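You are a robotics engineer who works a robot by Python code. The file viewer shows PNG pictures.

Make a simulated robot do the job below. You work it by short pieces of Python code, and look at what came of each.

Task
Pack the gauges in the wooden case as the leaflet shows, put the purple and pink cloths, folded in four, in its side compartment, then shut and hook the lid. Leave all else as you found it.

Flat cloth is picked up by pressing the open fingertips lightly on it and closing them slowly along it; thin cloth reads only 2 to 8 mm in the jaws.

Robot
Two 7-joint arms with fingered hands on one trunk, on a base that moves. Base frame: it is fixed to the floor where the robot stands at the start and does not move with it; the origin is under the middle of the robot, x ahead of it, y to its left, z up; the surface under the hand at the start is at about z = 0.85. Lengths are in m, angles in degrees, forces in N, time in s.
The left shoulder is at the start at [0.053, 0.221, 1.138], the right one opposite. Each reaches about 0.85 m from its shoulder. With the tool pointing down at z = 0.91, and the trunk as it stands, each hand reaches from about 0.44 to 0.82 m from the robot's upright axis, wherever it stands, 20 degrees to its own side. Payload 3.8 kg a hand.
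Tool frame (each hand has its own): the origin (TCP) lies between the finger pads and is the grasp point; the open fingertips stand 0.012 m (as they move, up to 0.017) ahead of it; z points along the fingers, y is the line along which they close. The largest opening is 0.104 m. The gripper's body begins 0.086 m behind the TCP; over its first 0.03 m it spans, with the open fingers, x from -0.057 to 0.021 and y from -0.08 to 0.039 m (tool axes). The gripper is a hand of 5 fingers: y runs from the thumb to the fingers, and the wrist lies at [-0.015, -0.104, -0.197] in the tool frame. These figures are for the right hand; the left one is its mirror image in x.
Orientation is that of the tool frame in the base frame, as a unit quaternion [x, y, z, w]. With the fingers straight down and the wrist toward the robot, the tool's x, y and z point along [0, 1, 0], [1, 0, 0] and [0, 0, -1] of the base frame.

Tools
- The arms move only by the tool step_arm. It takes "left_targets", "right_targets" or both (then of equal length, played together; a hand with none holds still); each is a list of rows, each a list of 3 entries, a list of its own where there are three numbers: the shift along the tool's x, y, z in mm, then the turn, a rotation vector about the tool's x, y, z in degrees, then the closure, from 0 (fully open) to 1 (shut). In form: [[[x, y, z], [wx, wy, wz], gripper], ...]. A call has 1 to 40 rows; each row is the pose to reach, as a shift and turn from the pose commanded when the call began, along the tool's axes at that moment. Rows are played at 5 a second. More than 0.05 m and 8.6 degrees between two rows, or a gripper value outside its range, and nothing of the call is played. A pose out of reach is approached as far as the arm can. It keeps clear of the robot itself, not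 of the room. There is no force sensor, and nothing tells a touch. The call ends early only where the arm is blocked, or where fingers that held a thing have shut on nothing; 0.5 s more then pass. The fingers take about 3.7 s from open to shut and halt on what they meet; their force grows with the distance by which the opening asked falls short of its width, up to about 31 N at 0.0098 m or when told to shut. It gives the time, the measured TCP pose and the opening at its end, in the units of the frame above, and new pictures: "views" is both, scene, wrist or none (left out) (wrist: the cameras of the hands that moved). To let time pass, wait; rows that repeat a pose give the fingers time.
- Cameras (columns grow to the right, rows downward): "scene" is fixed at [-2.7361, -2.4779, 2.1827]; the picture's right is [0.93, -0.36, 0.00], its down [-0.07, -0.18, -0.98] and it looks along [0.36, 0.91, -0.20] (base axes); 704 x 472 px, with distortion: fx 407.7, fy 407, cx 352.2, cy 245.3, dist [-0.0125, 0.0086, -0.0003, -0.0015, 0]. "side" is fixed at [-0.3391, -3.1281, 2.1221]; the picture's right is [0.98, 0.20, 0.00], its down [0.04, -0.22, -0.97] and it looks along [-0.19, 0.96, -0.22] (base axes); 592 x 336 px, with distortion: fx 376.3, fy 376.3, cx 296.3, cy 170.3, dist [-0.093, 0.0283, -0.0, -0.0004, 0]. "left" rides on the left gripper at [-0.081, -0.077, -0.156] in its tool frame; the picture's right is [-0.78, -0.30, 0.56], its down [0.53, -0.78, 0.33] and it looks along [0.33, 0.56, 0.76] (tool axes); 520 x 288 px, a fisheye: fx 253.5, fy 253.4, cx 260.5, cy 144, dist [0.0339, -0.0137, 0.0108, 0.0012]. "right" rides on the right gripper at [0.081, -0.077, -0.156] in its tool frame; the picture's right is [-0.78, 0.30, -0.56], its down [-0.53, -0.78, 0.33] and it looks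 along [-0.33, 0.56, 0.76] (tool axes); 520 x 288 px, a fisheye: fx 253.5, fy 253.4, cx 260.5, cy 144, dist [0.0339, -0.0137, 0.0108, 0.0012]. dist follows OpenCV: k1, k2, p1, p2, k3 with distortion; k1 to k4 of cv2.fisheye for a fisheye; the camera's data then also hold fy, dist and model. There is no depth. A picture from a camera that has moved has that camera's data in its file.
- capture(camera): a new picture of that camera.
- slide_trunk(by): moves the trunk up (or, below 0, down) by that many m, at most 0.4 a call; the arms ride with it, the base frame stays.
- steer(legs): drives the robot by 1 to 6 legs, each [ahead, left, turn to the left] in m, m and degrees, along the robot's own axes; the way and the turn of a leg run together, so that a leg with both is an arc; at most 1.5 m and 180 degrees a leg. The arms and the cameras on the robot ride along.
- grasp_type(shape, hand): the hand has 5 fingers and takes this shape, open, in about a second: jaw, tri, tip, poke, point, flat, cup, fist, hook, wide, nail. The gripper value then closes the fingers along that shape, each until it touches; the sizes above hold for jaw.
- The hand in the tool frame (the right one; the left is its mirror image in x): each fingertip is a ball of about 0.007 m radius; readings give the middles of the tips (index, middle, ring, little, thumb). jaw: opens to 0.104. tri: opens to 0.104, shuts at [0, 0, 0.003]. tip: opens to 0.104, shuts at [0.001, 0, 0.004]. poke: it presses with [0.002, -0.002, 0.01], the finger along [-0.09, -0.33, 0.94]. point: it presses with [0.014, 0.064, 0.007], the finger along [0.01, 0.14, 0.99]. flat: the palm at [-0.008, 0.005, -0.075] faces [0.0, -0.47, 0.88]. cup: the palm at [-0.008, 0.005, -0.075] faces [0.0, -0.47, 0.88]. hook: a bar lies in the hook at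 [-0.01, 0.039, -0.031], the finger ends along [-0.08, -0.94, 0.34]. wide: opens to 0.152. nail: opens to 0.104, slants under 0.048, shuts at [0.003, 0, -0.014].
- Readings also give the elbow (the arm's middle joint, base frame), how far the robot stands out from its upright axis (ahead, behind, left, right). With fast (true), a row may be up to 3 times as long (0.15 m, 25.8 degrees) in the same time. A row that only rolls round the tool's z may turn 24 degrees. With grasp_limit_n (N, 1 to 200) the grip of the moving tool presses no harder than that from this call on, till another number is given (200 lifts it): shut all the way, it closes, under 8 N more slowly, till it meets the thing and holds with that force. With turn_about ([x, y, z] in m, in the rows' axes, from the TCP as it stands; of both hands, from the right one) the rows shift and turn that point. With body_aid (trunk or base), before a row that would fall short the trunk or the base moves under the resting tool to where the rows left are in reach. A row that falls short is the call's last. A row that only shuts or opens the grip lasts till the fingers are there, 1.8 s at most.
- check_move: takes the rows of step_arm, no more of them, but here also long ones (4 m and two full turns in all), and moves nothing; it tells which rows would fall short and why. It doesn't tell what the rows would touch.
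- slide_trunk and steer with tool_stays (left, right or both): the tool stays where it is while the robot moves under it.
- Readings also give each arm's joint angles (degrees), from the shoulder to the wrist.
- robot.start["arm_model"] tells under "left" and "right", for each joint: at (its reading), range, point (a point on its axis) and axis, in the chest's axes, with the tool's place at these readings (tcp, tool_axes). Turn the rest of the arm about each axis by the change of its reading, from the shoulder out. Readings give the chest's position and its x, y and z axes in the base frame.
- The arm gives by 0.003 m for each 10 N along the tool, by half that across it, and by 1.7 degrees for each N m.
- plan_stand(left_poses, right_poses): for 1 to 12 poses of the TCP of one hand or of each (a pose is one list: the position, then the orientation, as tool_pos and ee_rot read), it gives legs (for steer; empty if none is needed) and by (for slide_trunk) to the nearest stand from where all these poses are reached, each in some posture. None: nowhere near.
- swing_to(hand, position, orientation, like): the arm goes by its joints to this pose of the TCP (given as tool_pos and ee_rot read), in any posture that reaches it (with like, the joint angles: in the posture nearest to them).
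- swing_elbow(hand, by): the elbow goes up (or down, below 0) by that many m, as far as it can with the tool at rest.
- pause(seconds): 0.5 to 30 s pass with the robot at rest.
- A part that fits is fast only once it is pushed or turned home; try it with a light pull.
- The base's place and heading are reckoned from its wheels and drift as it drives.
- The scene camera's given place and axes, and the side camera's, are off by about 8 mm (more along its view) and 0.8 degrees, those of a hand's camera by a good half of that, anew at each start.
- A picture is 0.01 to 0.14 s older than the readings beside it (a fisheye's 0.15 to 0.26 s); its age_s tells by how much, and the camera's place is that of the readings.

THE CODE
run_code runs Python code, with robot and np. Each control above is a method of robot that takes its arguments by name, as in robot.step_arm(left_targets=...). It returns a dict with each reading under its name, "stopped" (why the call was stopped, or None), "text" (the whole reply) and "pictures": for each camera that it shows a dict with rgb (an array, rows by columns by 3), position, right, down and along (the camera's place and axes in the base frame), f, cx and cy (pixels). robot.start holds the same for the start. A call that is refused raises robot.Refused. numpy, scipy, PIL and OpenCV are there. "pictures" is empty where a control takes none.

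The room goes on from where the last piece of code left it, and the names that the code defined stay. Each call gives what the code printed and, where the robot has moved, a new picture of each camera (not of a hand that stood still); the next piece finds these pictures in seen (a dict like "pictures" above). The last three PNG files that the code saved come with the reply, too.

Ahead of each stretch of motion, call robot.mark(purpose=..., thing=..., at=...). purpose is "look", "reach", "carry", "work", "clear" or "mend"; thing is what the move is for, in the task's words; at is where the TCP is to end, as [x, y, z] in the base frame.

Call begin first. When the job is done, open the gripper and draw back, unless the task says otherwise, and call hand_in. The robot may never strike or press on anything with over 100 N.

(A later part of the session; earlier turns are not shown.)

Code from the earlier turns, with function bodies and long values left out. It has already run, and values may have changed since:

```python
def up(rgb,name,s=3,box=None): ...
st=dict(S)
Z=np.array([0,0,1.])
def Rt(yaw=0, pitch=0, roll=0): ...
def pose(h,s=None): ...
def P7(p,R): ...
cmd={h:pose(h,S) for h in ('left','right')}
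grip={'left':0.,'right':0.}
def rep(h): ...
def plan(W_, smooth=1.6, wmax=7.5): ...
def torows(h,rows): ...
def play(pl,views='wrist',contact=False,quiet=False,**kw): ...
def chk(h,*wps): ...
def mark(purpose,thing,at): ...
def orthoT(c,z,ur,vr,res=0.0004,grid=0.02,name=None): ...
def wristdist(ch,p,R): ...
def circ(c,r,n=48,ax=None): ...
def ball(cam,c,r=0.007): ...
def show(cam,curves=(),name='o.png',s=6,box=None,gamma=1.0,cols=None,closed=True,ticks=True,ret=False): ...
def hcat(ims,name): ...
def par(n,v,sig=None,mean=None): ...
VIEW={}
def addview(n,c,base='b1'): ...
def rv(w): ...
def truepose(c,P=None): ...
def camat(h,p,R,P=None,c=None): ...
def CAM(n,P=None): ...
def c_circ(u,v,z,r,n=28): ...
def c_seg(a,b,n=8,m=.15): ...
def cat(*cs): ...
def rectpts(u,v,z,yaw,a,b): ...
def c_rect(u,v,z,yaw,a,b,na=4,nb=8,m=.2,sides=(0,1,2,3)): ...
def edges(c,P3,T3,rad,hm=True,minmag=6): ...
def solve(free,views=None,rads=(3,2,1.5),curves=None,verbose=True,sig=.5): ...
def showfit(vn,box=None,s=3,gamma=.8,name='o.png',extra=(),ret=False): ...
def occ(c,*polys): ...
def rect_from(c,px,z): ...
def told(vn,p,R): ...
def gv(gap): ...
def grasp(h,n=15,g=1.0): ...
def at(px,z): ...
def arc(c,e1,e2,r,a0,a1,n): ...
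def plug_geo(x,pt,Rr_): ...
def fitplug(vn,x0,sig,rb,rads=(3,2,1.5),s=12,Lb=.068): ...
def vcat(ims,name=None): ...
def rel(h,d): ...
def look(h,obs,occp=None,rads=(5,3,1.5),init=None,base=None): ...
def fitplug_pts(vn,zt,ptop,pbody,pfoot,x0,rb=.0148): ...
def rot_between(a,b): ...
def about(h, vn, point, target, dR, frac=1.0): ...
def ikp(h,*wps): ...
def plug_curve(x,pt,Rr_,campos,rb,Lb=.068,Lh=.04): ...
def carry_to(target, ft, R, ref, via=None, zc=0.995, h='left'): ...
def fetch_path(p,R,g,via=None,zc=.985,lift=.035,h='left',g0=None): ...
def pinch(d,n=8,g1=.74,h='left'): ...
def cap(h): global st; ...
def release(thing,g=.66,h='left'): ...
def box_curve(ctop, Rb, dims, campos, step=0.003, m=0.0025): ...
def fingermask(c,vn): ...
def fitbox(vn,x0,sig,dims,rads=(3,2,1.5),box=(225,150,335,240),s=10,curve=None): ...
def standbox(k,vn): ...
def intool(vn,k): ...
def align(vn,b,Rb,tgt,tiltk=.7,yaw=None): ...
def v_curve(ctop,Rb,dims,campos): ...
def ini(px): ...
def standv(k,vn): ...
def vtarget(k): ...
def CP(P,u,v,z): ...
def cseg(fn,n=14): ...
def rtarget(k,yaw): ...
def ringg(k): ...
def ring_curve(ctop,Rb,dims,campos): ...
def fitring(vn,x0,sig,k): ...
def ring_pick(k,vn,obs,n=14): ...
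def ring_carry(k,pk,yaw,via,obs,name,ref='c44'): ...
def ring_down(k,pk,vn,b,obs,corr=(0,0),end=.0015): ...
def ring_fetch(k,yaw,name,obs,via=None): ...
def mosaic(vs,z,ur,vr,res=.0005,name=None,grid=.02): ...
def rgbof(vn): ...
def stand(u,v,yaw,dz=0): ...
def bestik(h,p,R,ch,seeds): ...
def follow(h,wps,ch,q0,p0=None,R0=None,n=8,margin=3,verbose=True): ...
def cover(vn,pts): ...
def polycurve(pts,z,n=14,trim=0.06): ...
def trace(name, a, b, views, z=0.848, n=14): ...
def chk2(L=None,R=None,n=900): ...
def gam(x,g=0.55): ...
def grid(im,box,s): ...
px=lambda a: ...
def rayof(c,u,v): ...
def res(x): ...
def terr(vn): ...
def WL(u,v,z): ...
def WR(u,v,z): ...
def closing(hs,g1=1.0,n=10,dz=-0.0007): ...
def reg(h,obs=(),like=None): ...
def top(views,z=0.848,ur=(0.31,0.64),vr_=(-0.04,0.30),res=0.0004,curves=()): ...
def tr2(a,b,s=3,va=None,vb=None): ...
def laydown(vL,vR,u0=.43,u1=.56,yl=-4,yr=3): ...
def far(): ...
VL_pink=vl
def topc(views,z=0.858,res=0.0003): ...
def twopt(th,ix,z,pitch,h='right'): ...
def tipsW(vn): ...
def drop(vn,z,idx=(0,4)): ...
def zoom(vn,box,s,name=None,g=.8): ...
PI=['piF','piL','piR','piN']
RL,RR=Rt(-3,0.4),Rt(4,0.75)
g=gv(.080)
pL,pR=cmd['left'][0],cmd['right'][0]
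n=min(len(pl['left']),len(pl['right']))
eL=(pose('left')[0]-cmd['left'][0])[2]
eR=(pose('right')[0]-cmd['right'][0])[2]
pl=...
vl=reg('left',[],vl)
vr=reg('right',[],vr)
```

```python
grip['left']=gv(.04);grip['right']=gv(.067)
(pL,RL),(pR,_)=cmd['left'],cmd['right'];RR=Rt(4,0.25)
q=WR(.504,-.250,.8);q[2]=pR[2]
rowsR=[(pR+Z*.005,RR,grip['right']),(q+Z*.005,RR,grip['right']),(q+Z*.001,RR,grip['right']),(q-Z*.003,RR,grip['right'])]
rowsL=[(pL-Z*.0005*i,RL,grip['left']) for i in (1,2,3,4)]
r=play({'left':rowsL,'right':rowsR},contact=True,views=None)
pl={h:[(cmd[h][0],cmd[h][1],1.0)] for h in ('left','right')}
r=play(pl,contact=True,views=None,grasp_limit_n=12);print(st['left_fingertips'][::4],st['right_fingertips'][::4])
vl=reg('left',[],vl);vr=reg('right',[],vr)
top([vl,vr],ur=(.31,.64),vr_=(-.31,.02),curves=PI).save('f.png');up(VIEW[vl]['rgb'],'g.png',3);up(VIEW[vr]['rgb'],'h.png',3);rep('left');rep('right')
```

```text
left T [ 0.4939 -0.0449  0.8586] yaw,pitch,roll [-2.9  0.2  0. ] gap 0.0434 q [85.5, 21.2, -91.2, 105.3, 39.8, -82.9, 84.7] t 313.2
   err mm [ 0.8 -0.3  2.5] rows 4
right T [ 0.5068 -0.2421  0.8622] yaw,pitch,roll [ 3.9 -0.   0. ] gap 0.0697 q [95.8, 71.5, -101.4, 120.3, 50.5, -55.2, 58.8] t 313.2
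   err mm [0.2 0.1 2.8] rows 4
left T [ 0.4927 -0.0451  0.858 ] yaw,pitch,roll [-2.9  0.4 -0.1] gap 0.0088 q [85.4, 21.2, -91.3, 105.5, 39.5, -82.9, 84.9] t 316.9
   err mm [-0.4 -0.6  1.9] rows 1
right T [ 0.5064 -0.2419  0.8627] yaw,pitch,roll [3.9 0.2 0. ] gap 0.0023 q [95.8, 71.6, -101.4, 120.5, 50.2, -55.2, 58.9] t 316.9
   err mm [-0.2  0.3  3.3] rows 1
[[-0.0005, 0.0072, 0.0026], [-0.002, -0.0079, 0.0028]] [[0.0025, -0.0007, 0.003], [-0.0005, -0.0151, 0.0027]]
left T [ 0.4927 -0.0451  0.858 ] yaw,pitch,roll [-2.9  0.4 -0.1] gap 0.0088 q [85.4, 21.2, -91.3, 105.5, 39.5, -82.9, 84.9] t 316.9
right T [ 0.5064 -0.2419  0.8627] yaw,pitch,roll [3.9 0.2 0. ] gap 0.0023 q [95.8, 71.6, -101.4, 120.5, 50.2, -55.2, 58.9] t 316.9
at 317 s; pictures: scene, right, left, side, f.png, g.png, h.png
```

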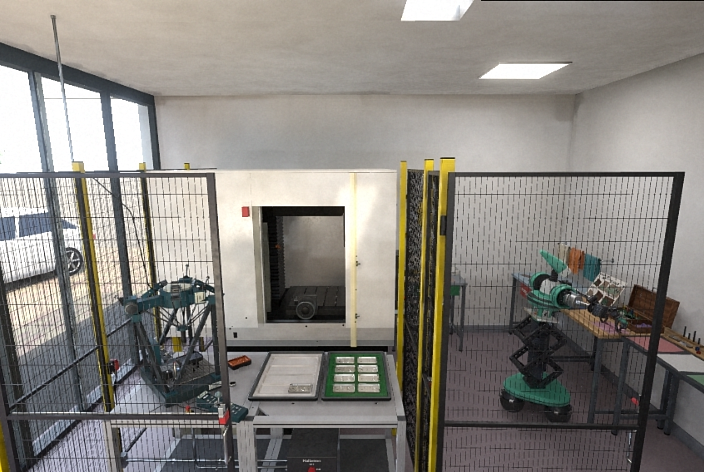

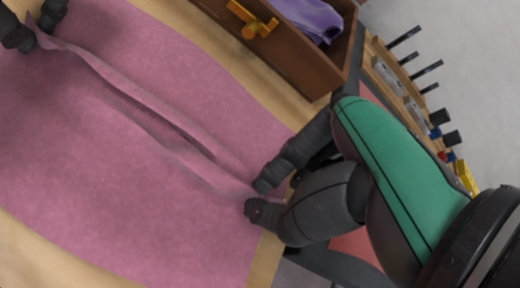

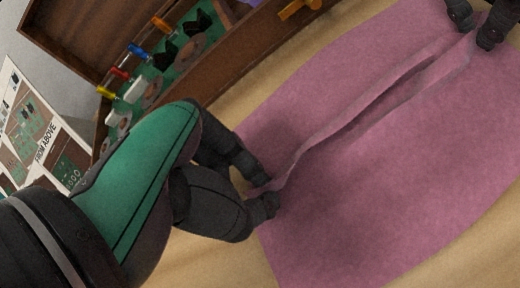

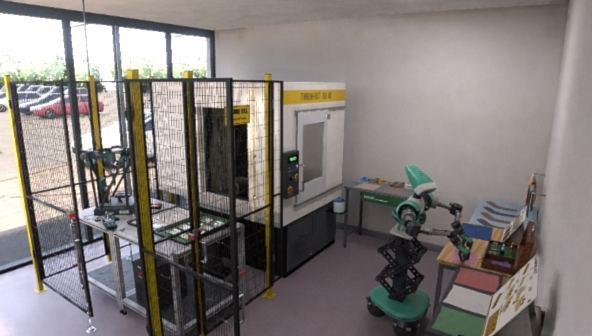

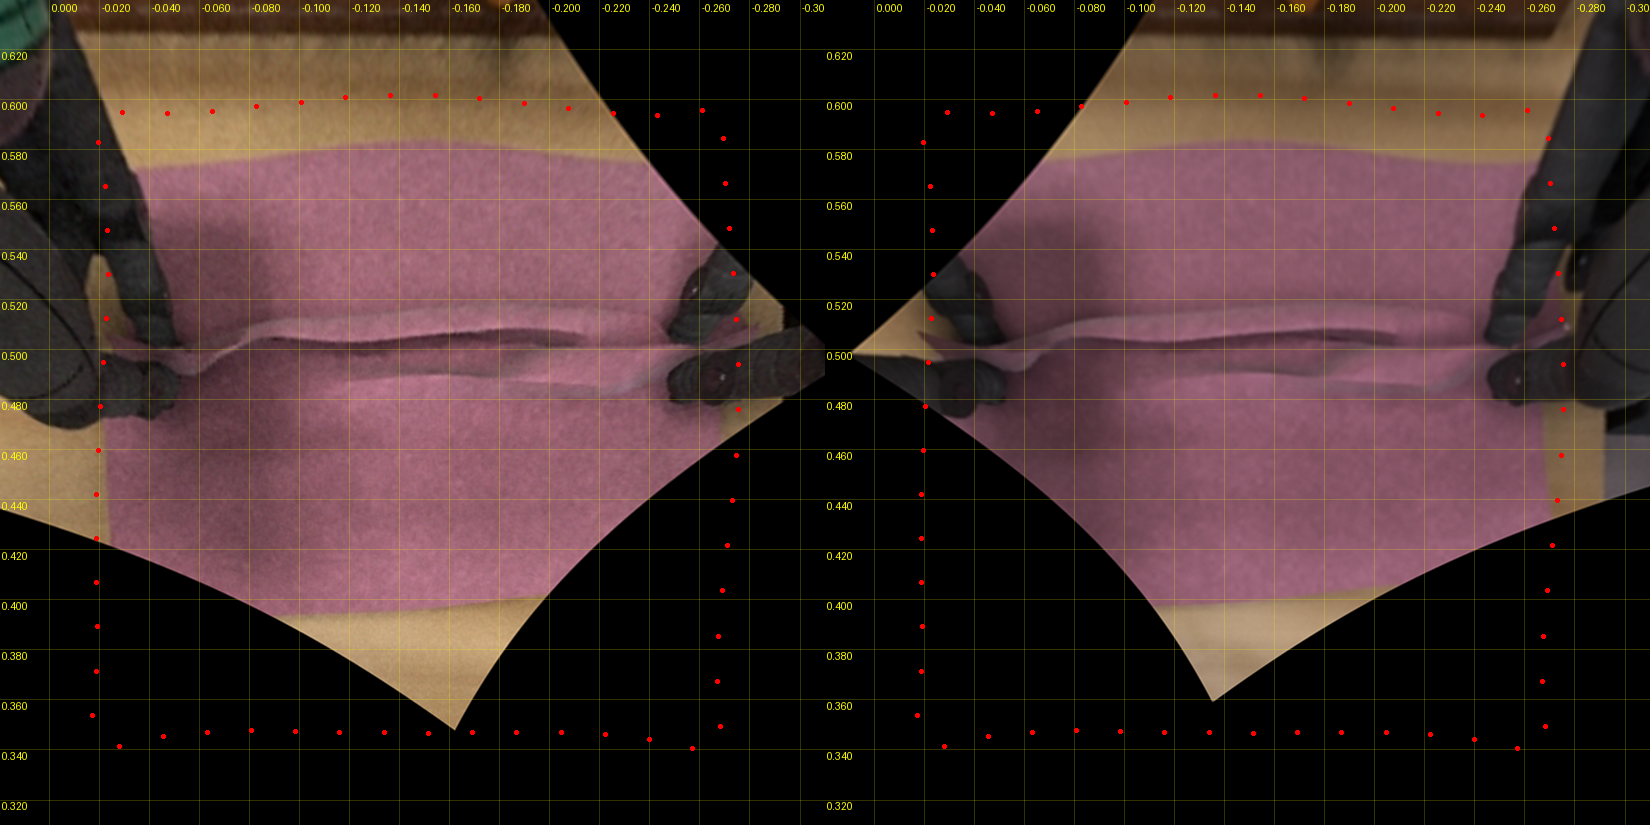

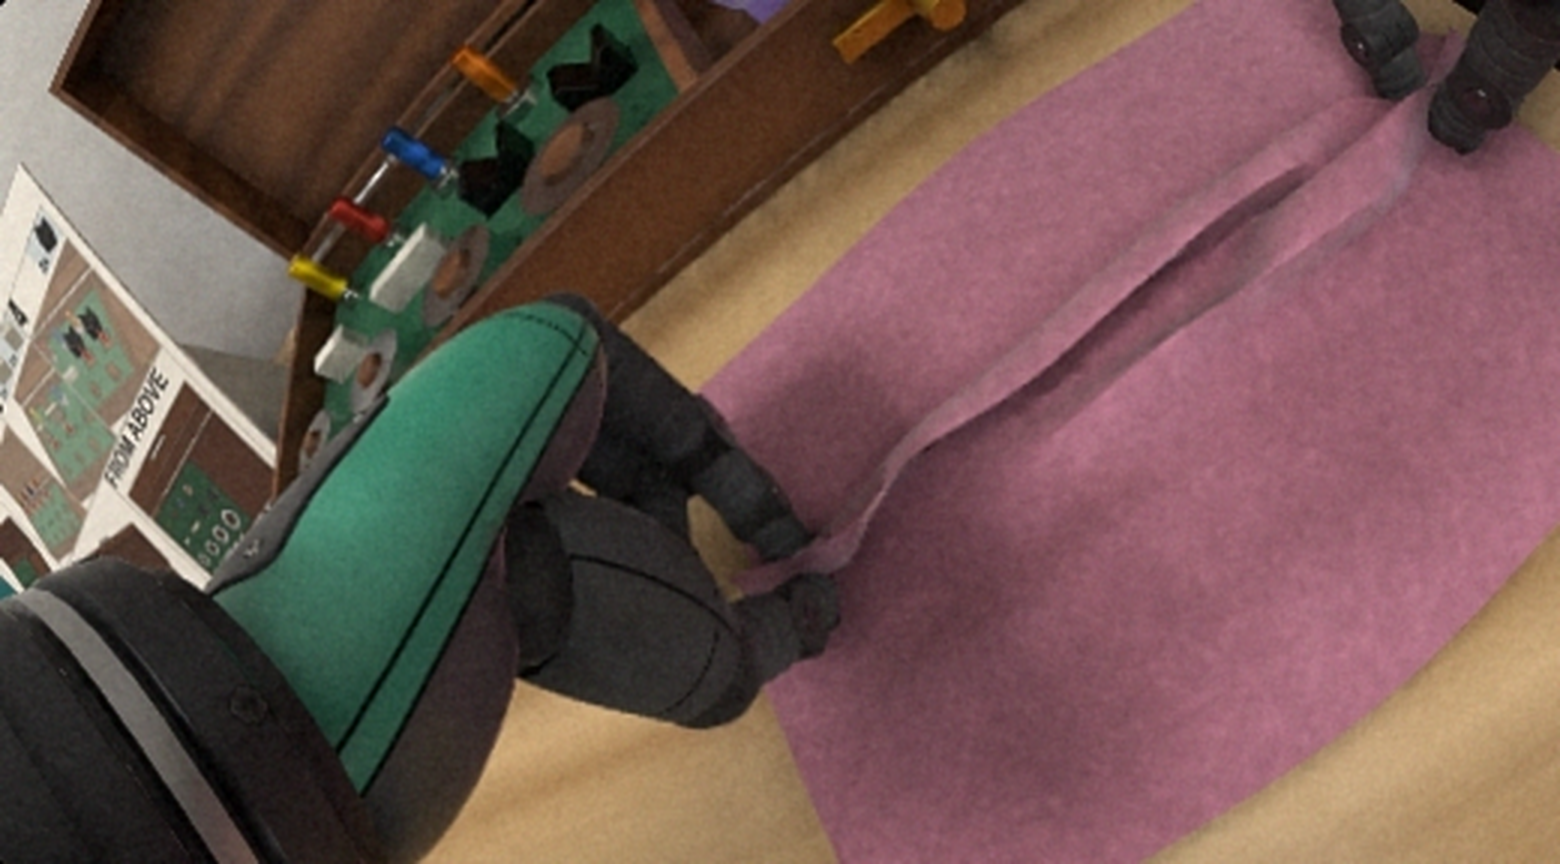

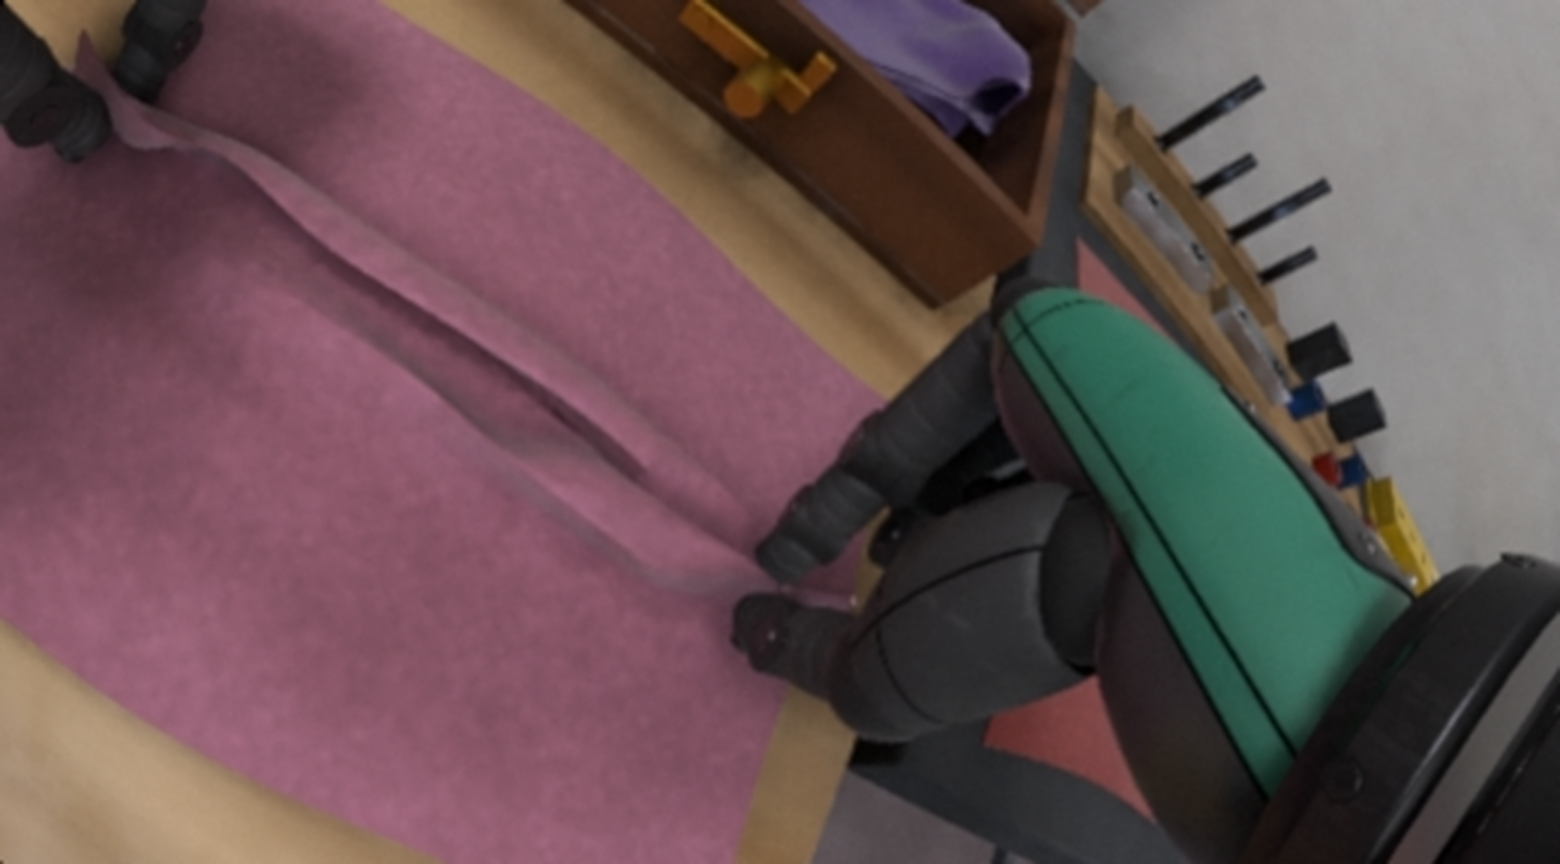

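```python
RL,RR=Rt(-3,0),Rt(4,0)
mark('work','pink cloth',WL(.44,-.045,.995))
pl=plan({'left':[(WL(.488,-.045,.885),None,None,.012),(WL(.437,-.044,.995),RL,None,.02)],'right':[(WR(.499,-.250,.885),None,None,.012),(WR(.445,-.250,.995),RR,None,.02)]})
r=robot.check_move(left_targets=torows('left',pl['left']),right_targets=torows('right',pl['right']));print(r['text'][:100])
if 'every row' in r['text']:
    r=play(pl,contact=True,views=None);print(st['left_fingertips'][::4],st['right_fingertips'][::4])
    vl=reg('left',['wFo','wFi','dL','dR','wBi'],vl);vr=reg('right',['wFo','wFi','dL','dR','wBi'],vr)
    up(VIEW[vl]['rgb'],'g.png',3);up(VIEW[vr]['rgb'],'h.png',3);far()
```

```text
every row is in reach
left fingertips at the last pose, as now bent (base frame): [[0.399, -0.202, 0
left T [ 0.4378 -0.0433  0.9938] yaw,pitch,roll [-2.9  0.2  0. ] gap 0.0086 q [96.2, 21.7, -79.3, 117.5, 54.8, -99.5, 86.3] t 319.4
   err mm [-0.2  0.3 -0.7] rows 11
right T [ 0.4477 -0.2426  0.9998] yaw,pitch,roll [ 3.9  0.2 -0.1] gap 0.0022 q [107.3, 81.7, -87.6, 134.3, 70.0, -73.1, 51.8] t 319.4
   err mm [ 0.1 -0.4 -0.2] rows 11
[[-0.0005, 0.0072, 0.0026], [-0.002, -0.0079, 0.0028]] [[0.0025, -0.0007, 0.003], [-0.0005, -0.0151, 0.0027]]
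c121 69 mad px 0.17 pose err mm/deg [-1.  -1.2 -0.2] [-0.15 -0.24 -0.11]
c122 36 mad px 0.16 pose err mm/deg [-1.8 -6.9 -5.5] [ 0.7   0.01 -0.78]
at 321 s; pictures: scene, right, left, side, g.png, h.png, f.png
```

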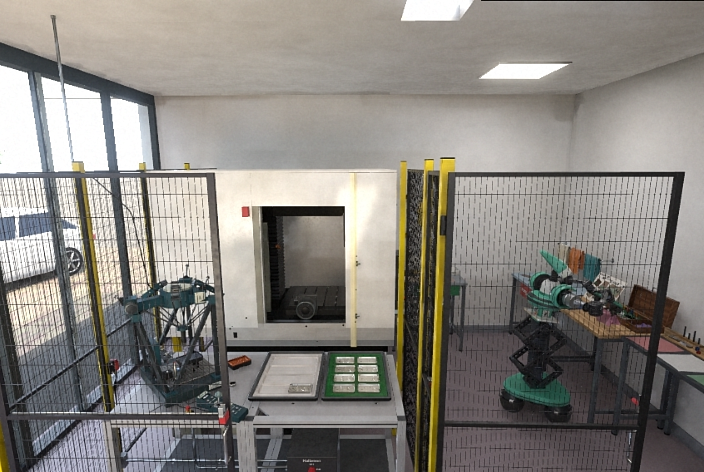

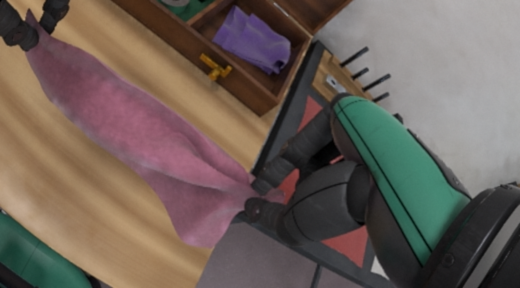

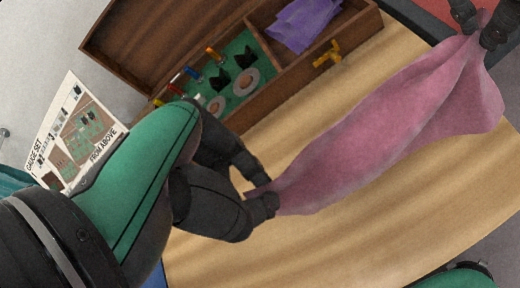

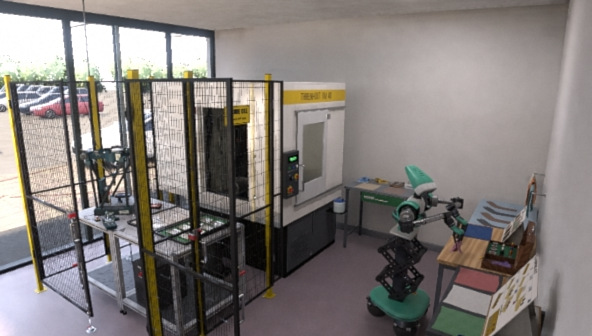

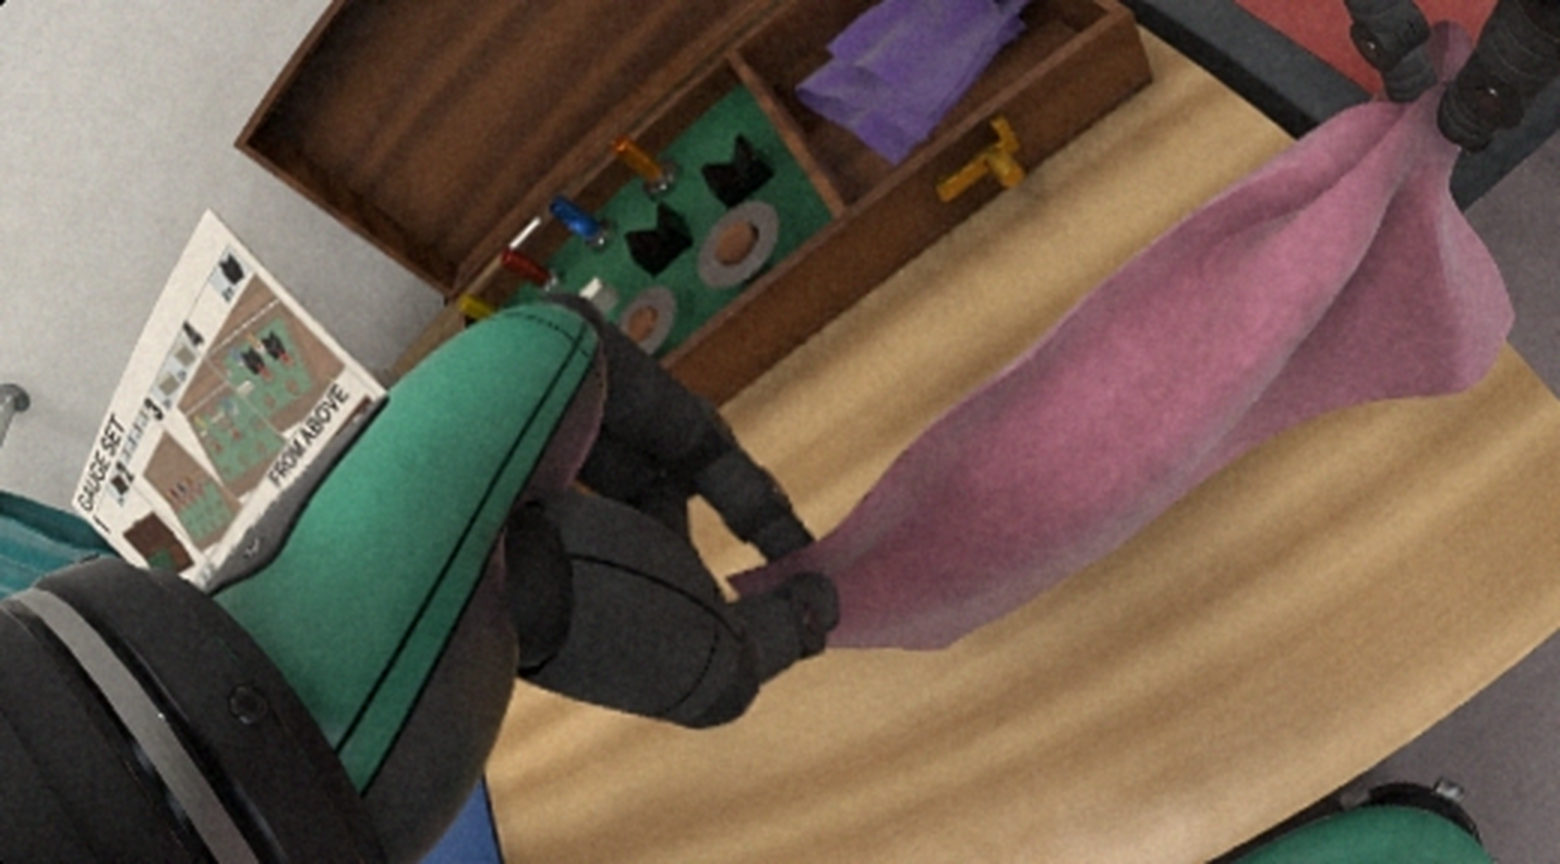

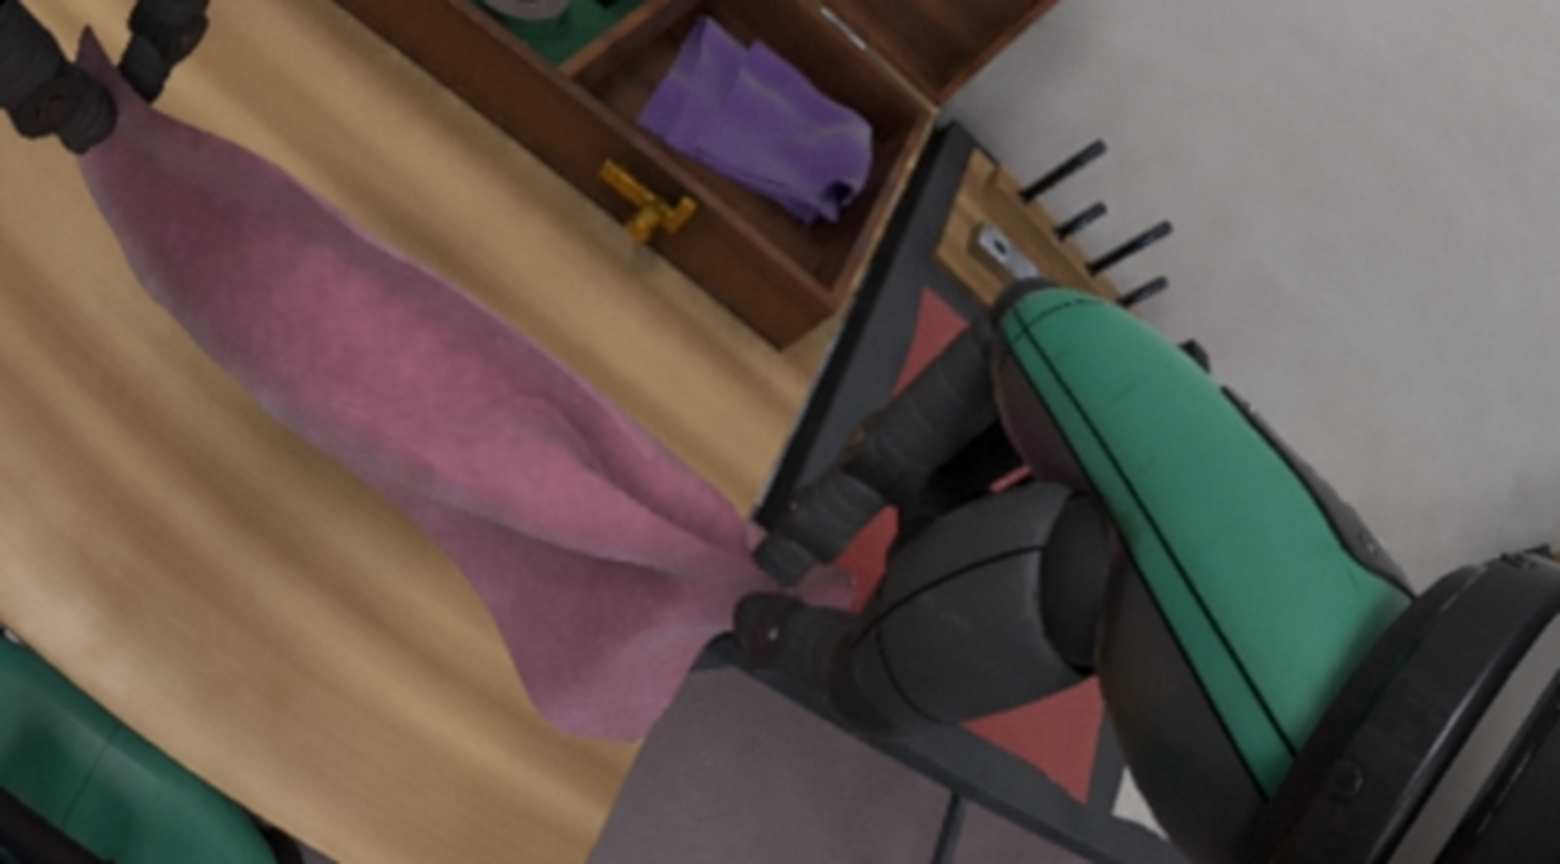

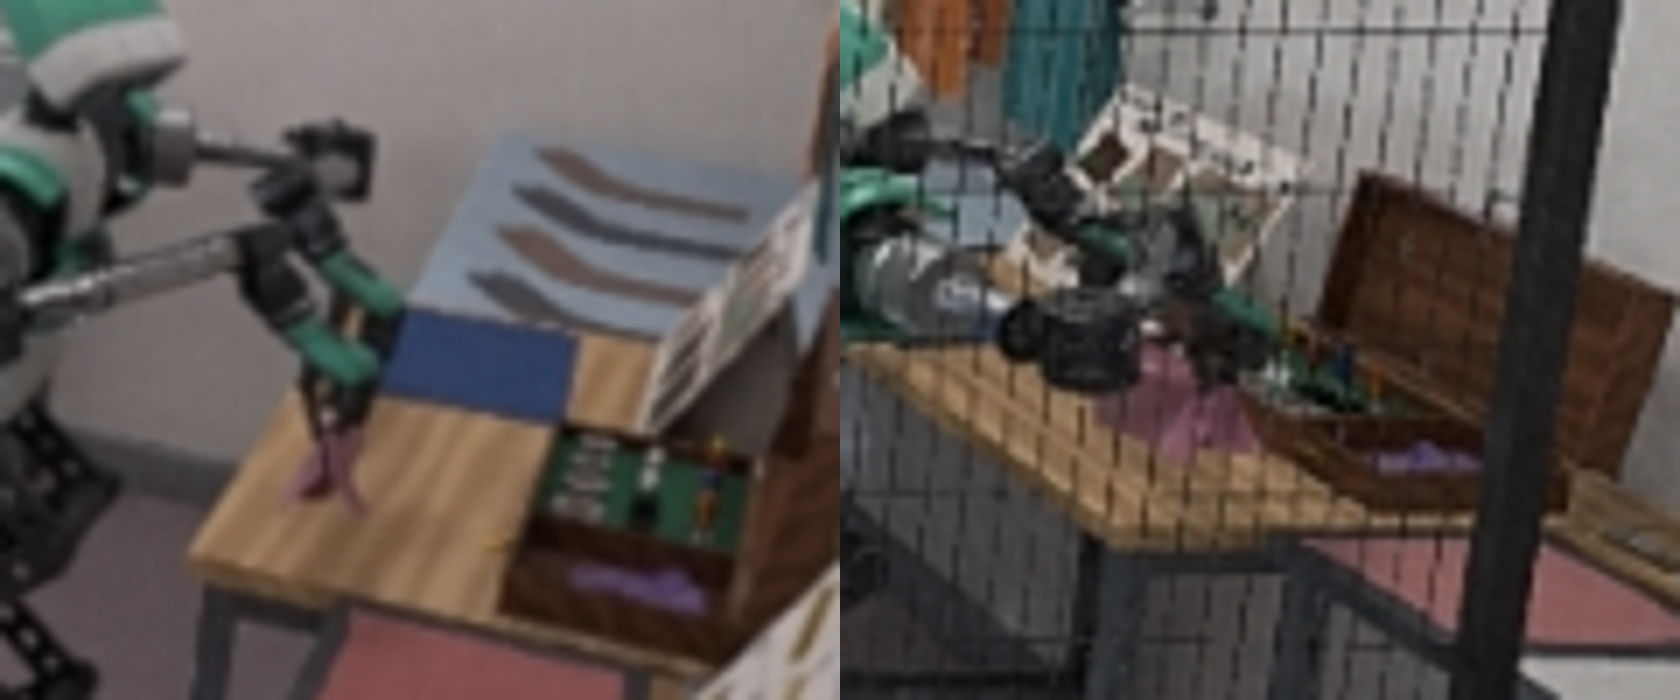

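```python
EL=np.array([-0.002,-0.0005,0.0]);ER=np.array([-0.003,-0.007,-0.005])
mark('work','pink cloth',WL(.548,-.044,.871))
path=[(.422,.970,0,.02),(.432,.942,0,.016),(.474,.928,-2,.014),(.514,.893,-7,.014),(.548,.871,-10,.012)]
pl=plan({'left':[(WL(u-.003,-.0435,z),Rt(-3,p),None,v) for u,z,p,v in path],'right':[(WR(u+.004,-.250,z),Rt(4,p),None,v) for u,z,p,v in path]})
r=robot.check_move(left_targets=torows('left',pl['left']),right_targets=torows('right',pl['right']));print(r['text'][:200])
if 'every row' in r['text']:
    r=play(pl,contact=True,views=None)
    vl=reg('left',['wFo','wFi','dL','dR'],vl);vr=reg('right',['wFo','wFi','dL','dR'],vr)
    up(VIEW[vl]['rgb'],'g.png',3);up(VIEW[vr]['rgb'],'h.png',3);top([vl,vr],z=.85,ur=(.36,.64),vr_=(-.31,.02)).save('f.png')
```

```text
every row is in reach
left fingertips at the last pose, as now bent (base frame): [[0.501, -0.24, 0.867], [0.506, -0.233, 0.929], [0.511, -0.216, 0.936], [0.516, -0.205, 0.941], [0.487, -0.235, 0.87]]
left T [ 0.5476 -0.0431  0.871 ] yaw,pitch,roll [-3.1 -9.5  0. ] gap 0.0085 q [86.4, 16.2, -84.9, 86.5, 52.9, -80.3, 68.5] t 324.9
   err mm [ 0.6 -0.1  0. ] rows 16
right T [ 0.555  -0.2423  0.8761] yaw,pitch,roll [ 4.2 -9.8  0.3] gap 0.0022 q [98.2, 59.8, -98.3, 102.0, 69.4, -60.9, 44.4] t 324.9
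   err mm [-0.   0.7  0.1] rows 16
c123 26 mad px 0.17 pose err mm/deg [-0.6 -1.9 -0. ] [-0.17 -0.22 -0.1 ]
c124 12 mad px 0.08 pose err mm/deg [-2.1 -6.9 -5.8] [ 0.72  0.02 -0.8 ]
at 325 s; pictures: scene, right, left, side, g.png, h.png, f.png
```

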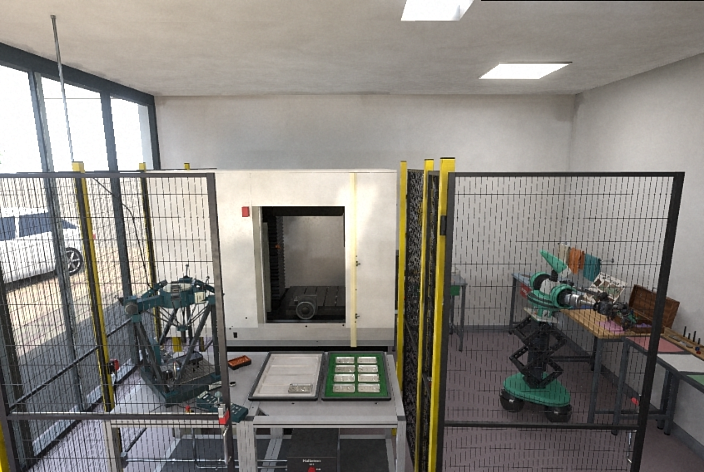

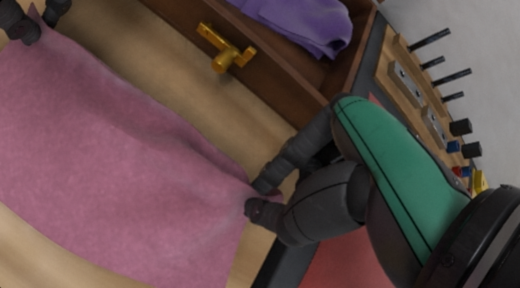

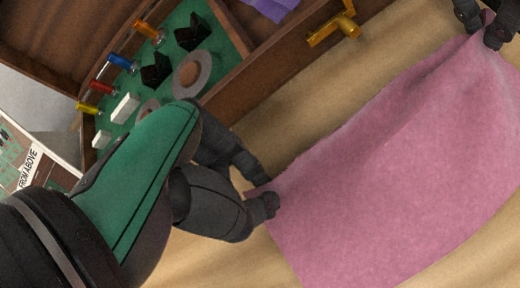

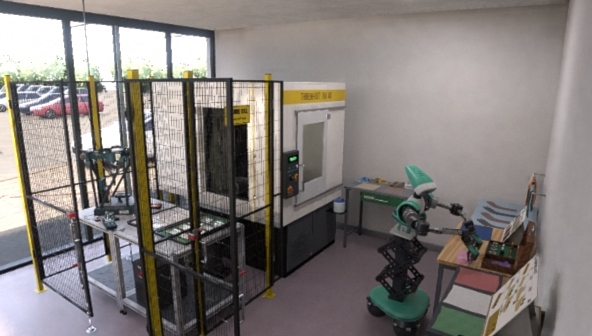

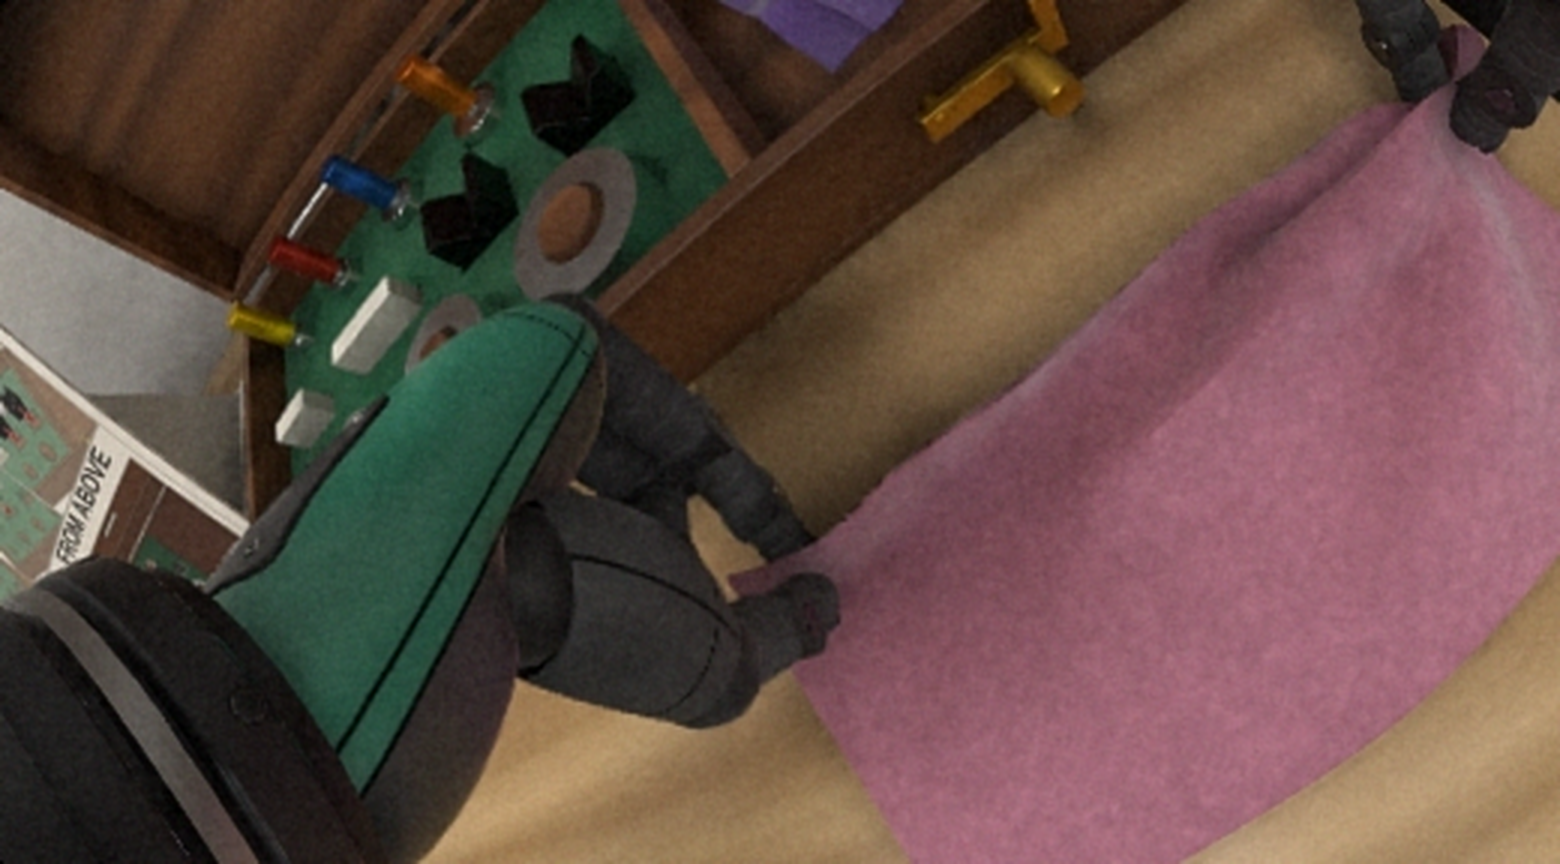

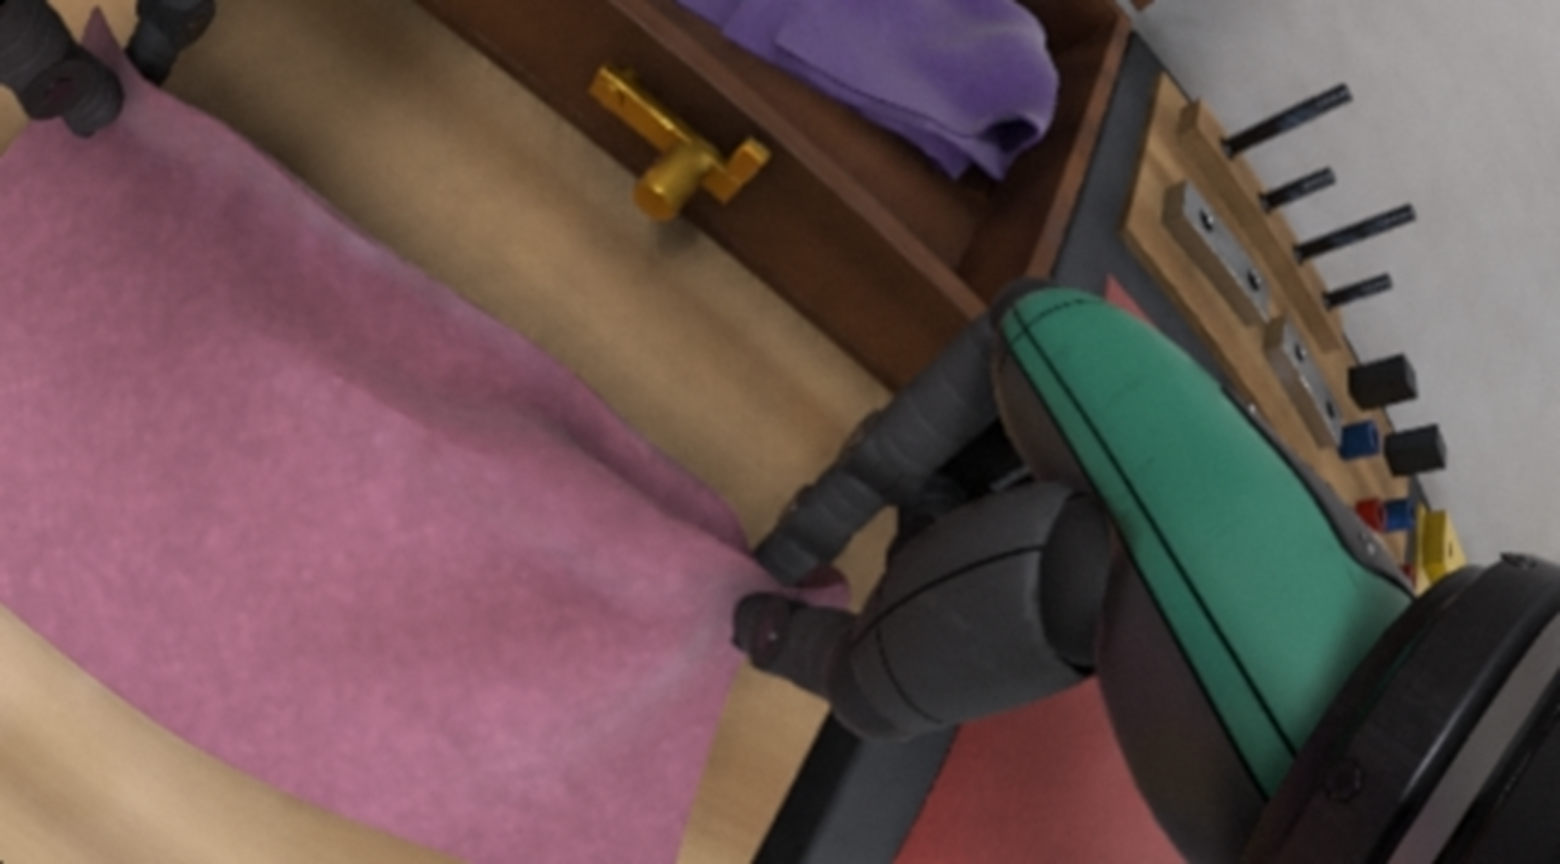

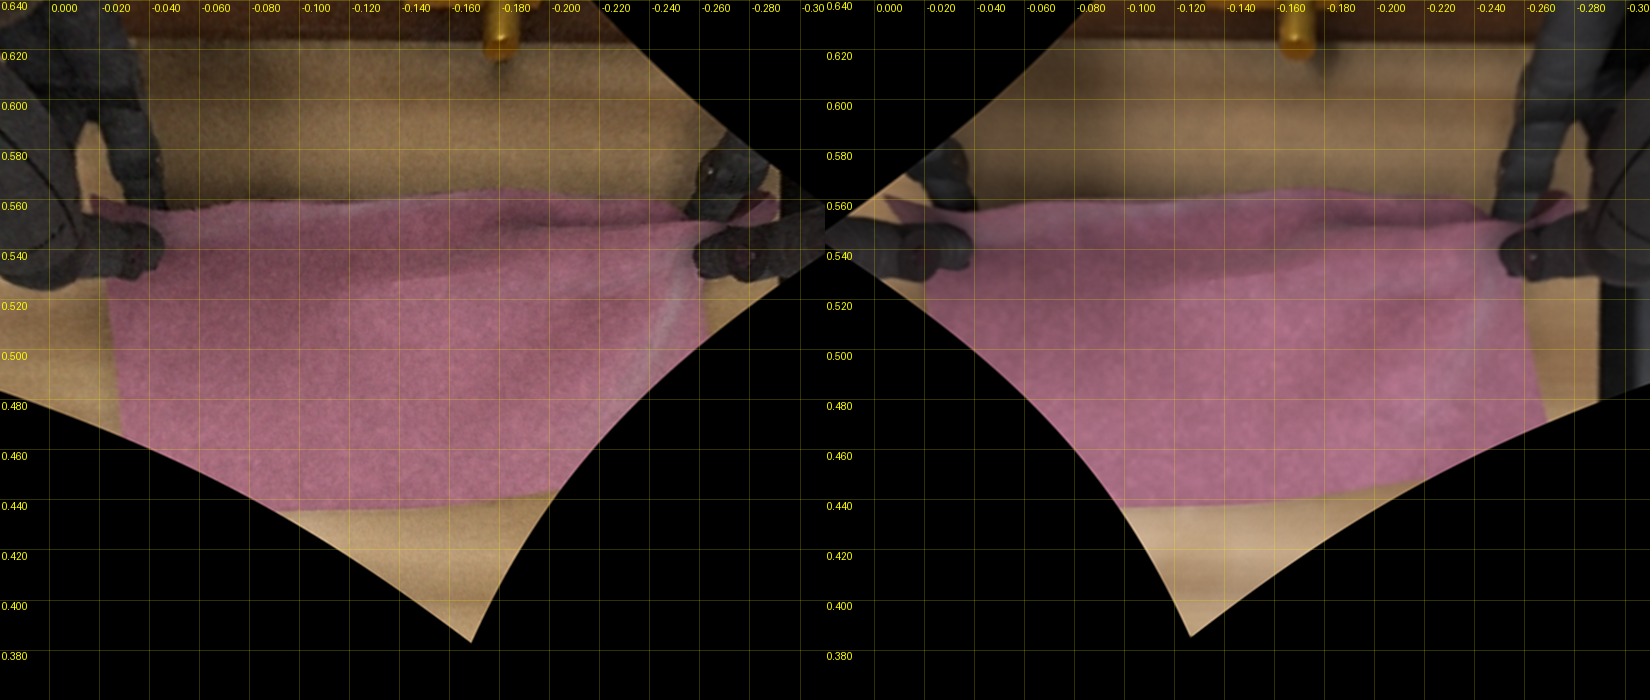

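```python
VHOOK2=(vl,vr)
mark('clear','pink cloth',WL(.565,-.044,.90))
g=gv(.04)
pl=plan({'left':[(WL(.565,-.0435,.870),Rt(-3,-4),g,.005),(WL(.565,-.035,.905),Rt(-3,0),g,.02)],'right':[(WR(.568,-.250,.870),Rt(4,-4),g,.005),(WR(.568,-.256,.905),Rt(4,0),g,.02)]})
r=play(pl,contact=True,views=None,quiet=True)
pl=plan({'left':[(WL(.51,.05,.97),Rt(-20),None,.04),(WL(.48,.085,1.0),Rt(-35),None,.04)],'right':[(WR(.53,-.21,.94),Rt(45),gv(.06),.04),(WR(.505,-.145,.925),Rt(90),gv(.07),.04)]})
r=robot.check_move(left_targets=torows('left',pl['left']),right_targets=torows('right',pl['right']));print(r['text'][:200])
if 'every row' in r['text']:
    mark('reach','pink cloth',WR(.505,-.145,.86))
    r=play(pl,contact=True,views=None)
vl=reg('left',['wFo','wFi','dL','dR'],VL_pink);vr=reg('right',[],vr)
up(VIEW[vl]['rgb'],'g.png',3);up(VIEW[vr]['rgb'],'h.png',3);top([vl,vr],z=.85,ur=(.36,.64),vr_=(-.31,.02)).save('f.png')
```

```text
every row is in reach
left fingertips at the last pose, as now bent (base frame): [[0.495, -0.115, 0.996], [0.485, -0.085, 1.047], [0.497, -0.073, 1.055], [0.505, -0.066, 1.062], [0.465, -0.07, 0.996]
left T [0.4817 0.0855 0.9999] yaw,pitch,roll [-34.8   0.3   0.2] gap 0.0401 q [93.6, 54.3, -74.6, 120.9, 73.3, -69.5, 33.4] t 330.1
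   err mm [-0.3 -0.  -0.1] rows 14
right T [ 0.508  -0.1381  0.9303] yaw,pitch,roll [90.   0.1 -0.1] gap 0.0724 q [95.7, 52.6, -88.2, 93.7, 117.9, -66.2, -55.5] t 330.1
   err mm [ 0.  -0.1  0.3] rows 14
c125 52 mad px 0.17 pose err mm/deg [-0.1  0.5  0.1] [ 0.02 -0.23 -0.09]
at 330 s; pictures: scene, right, left, side, g.png, h.png, f.png
```

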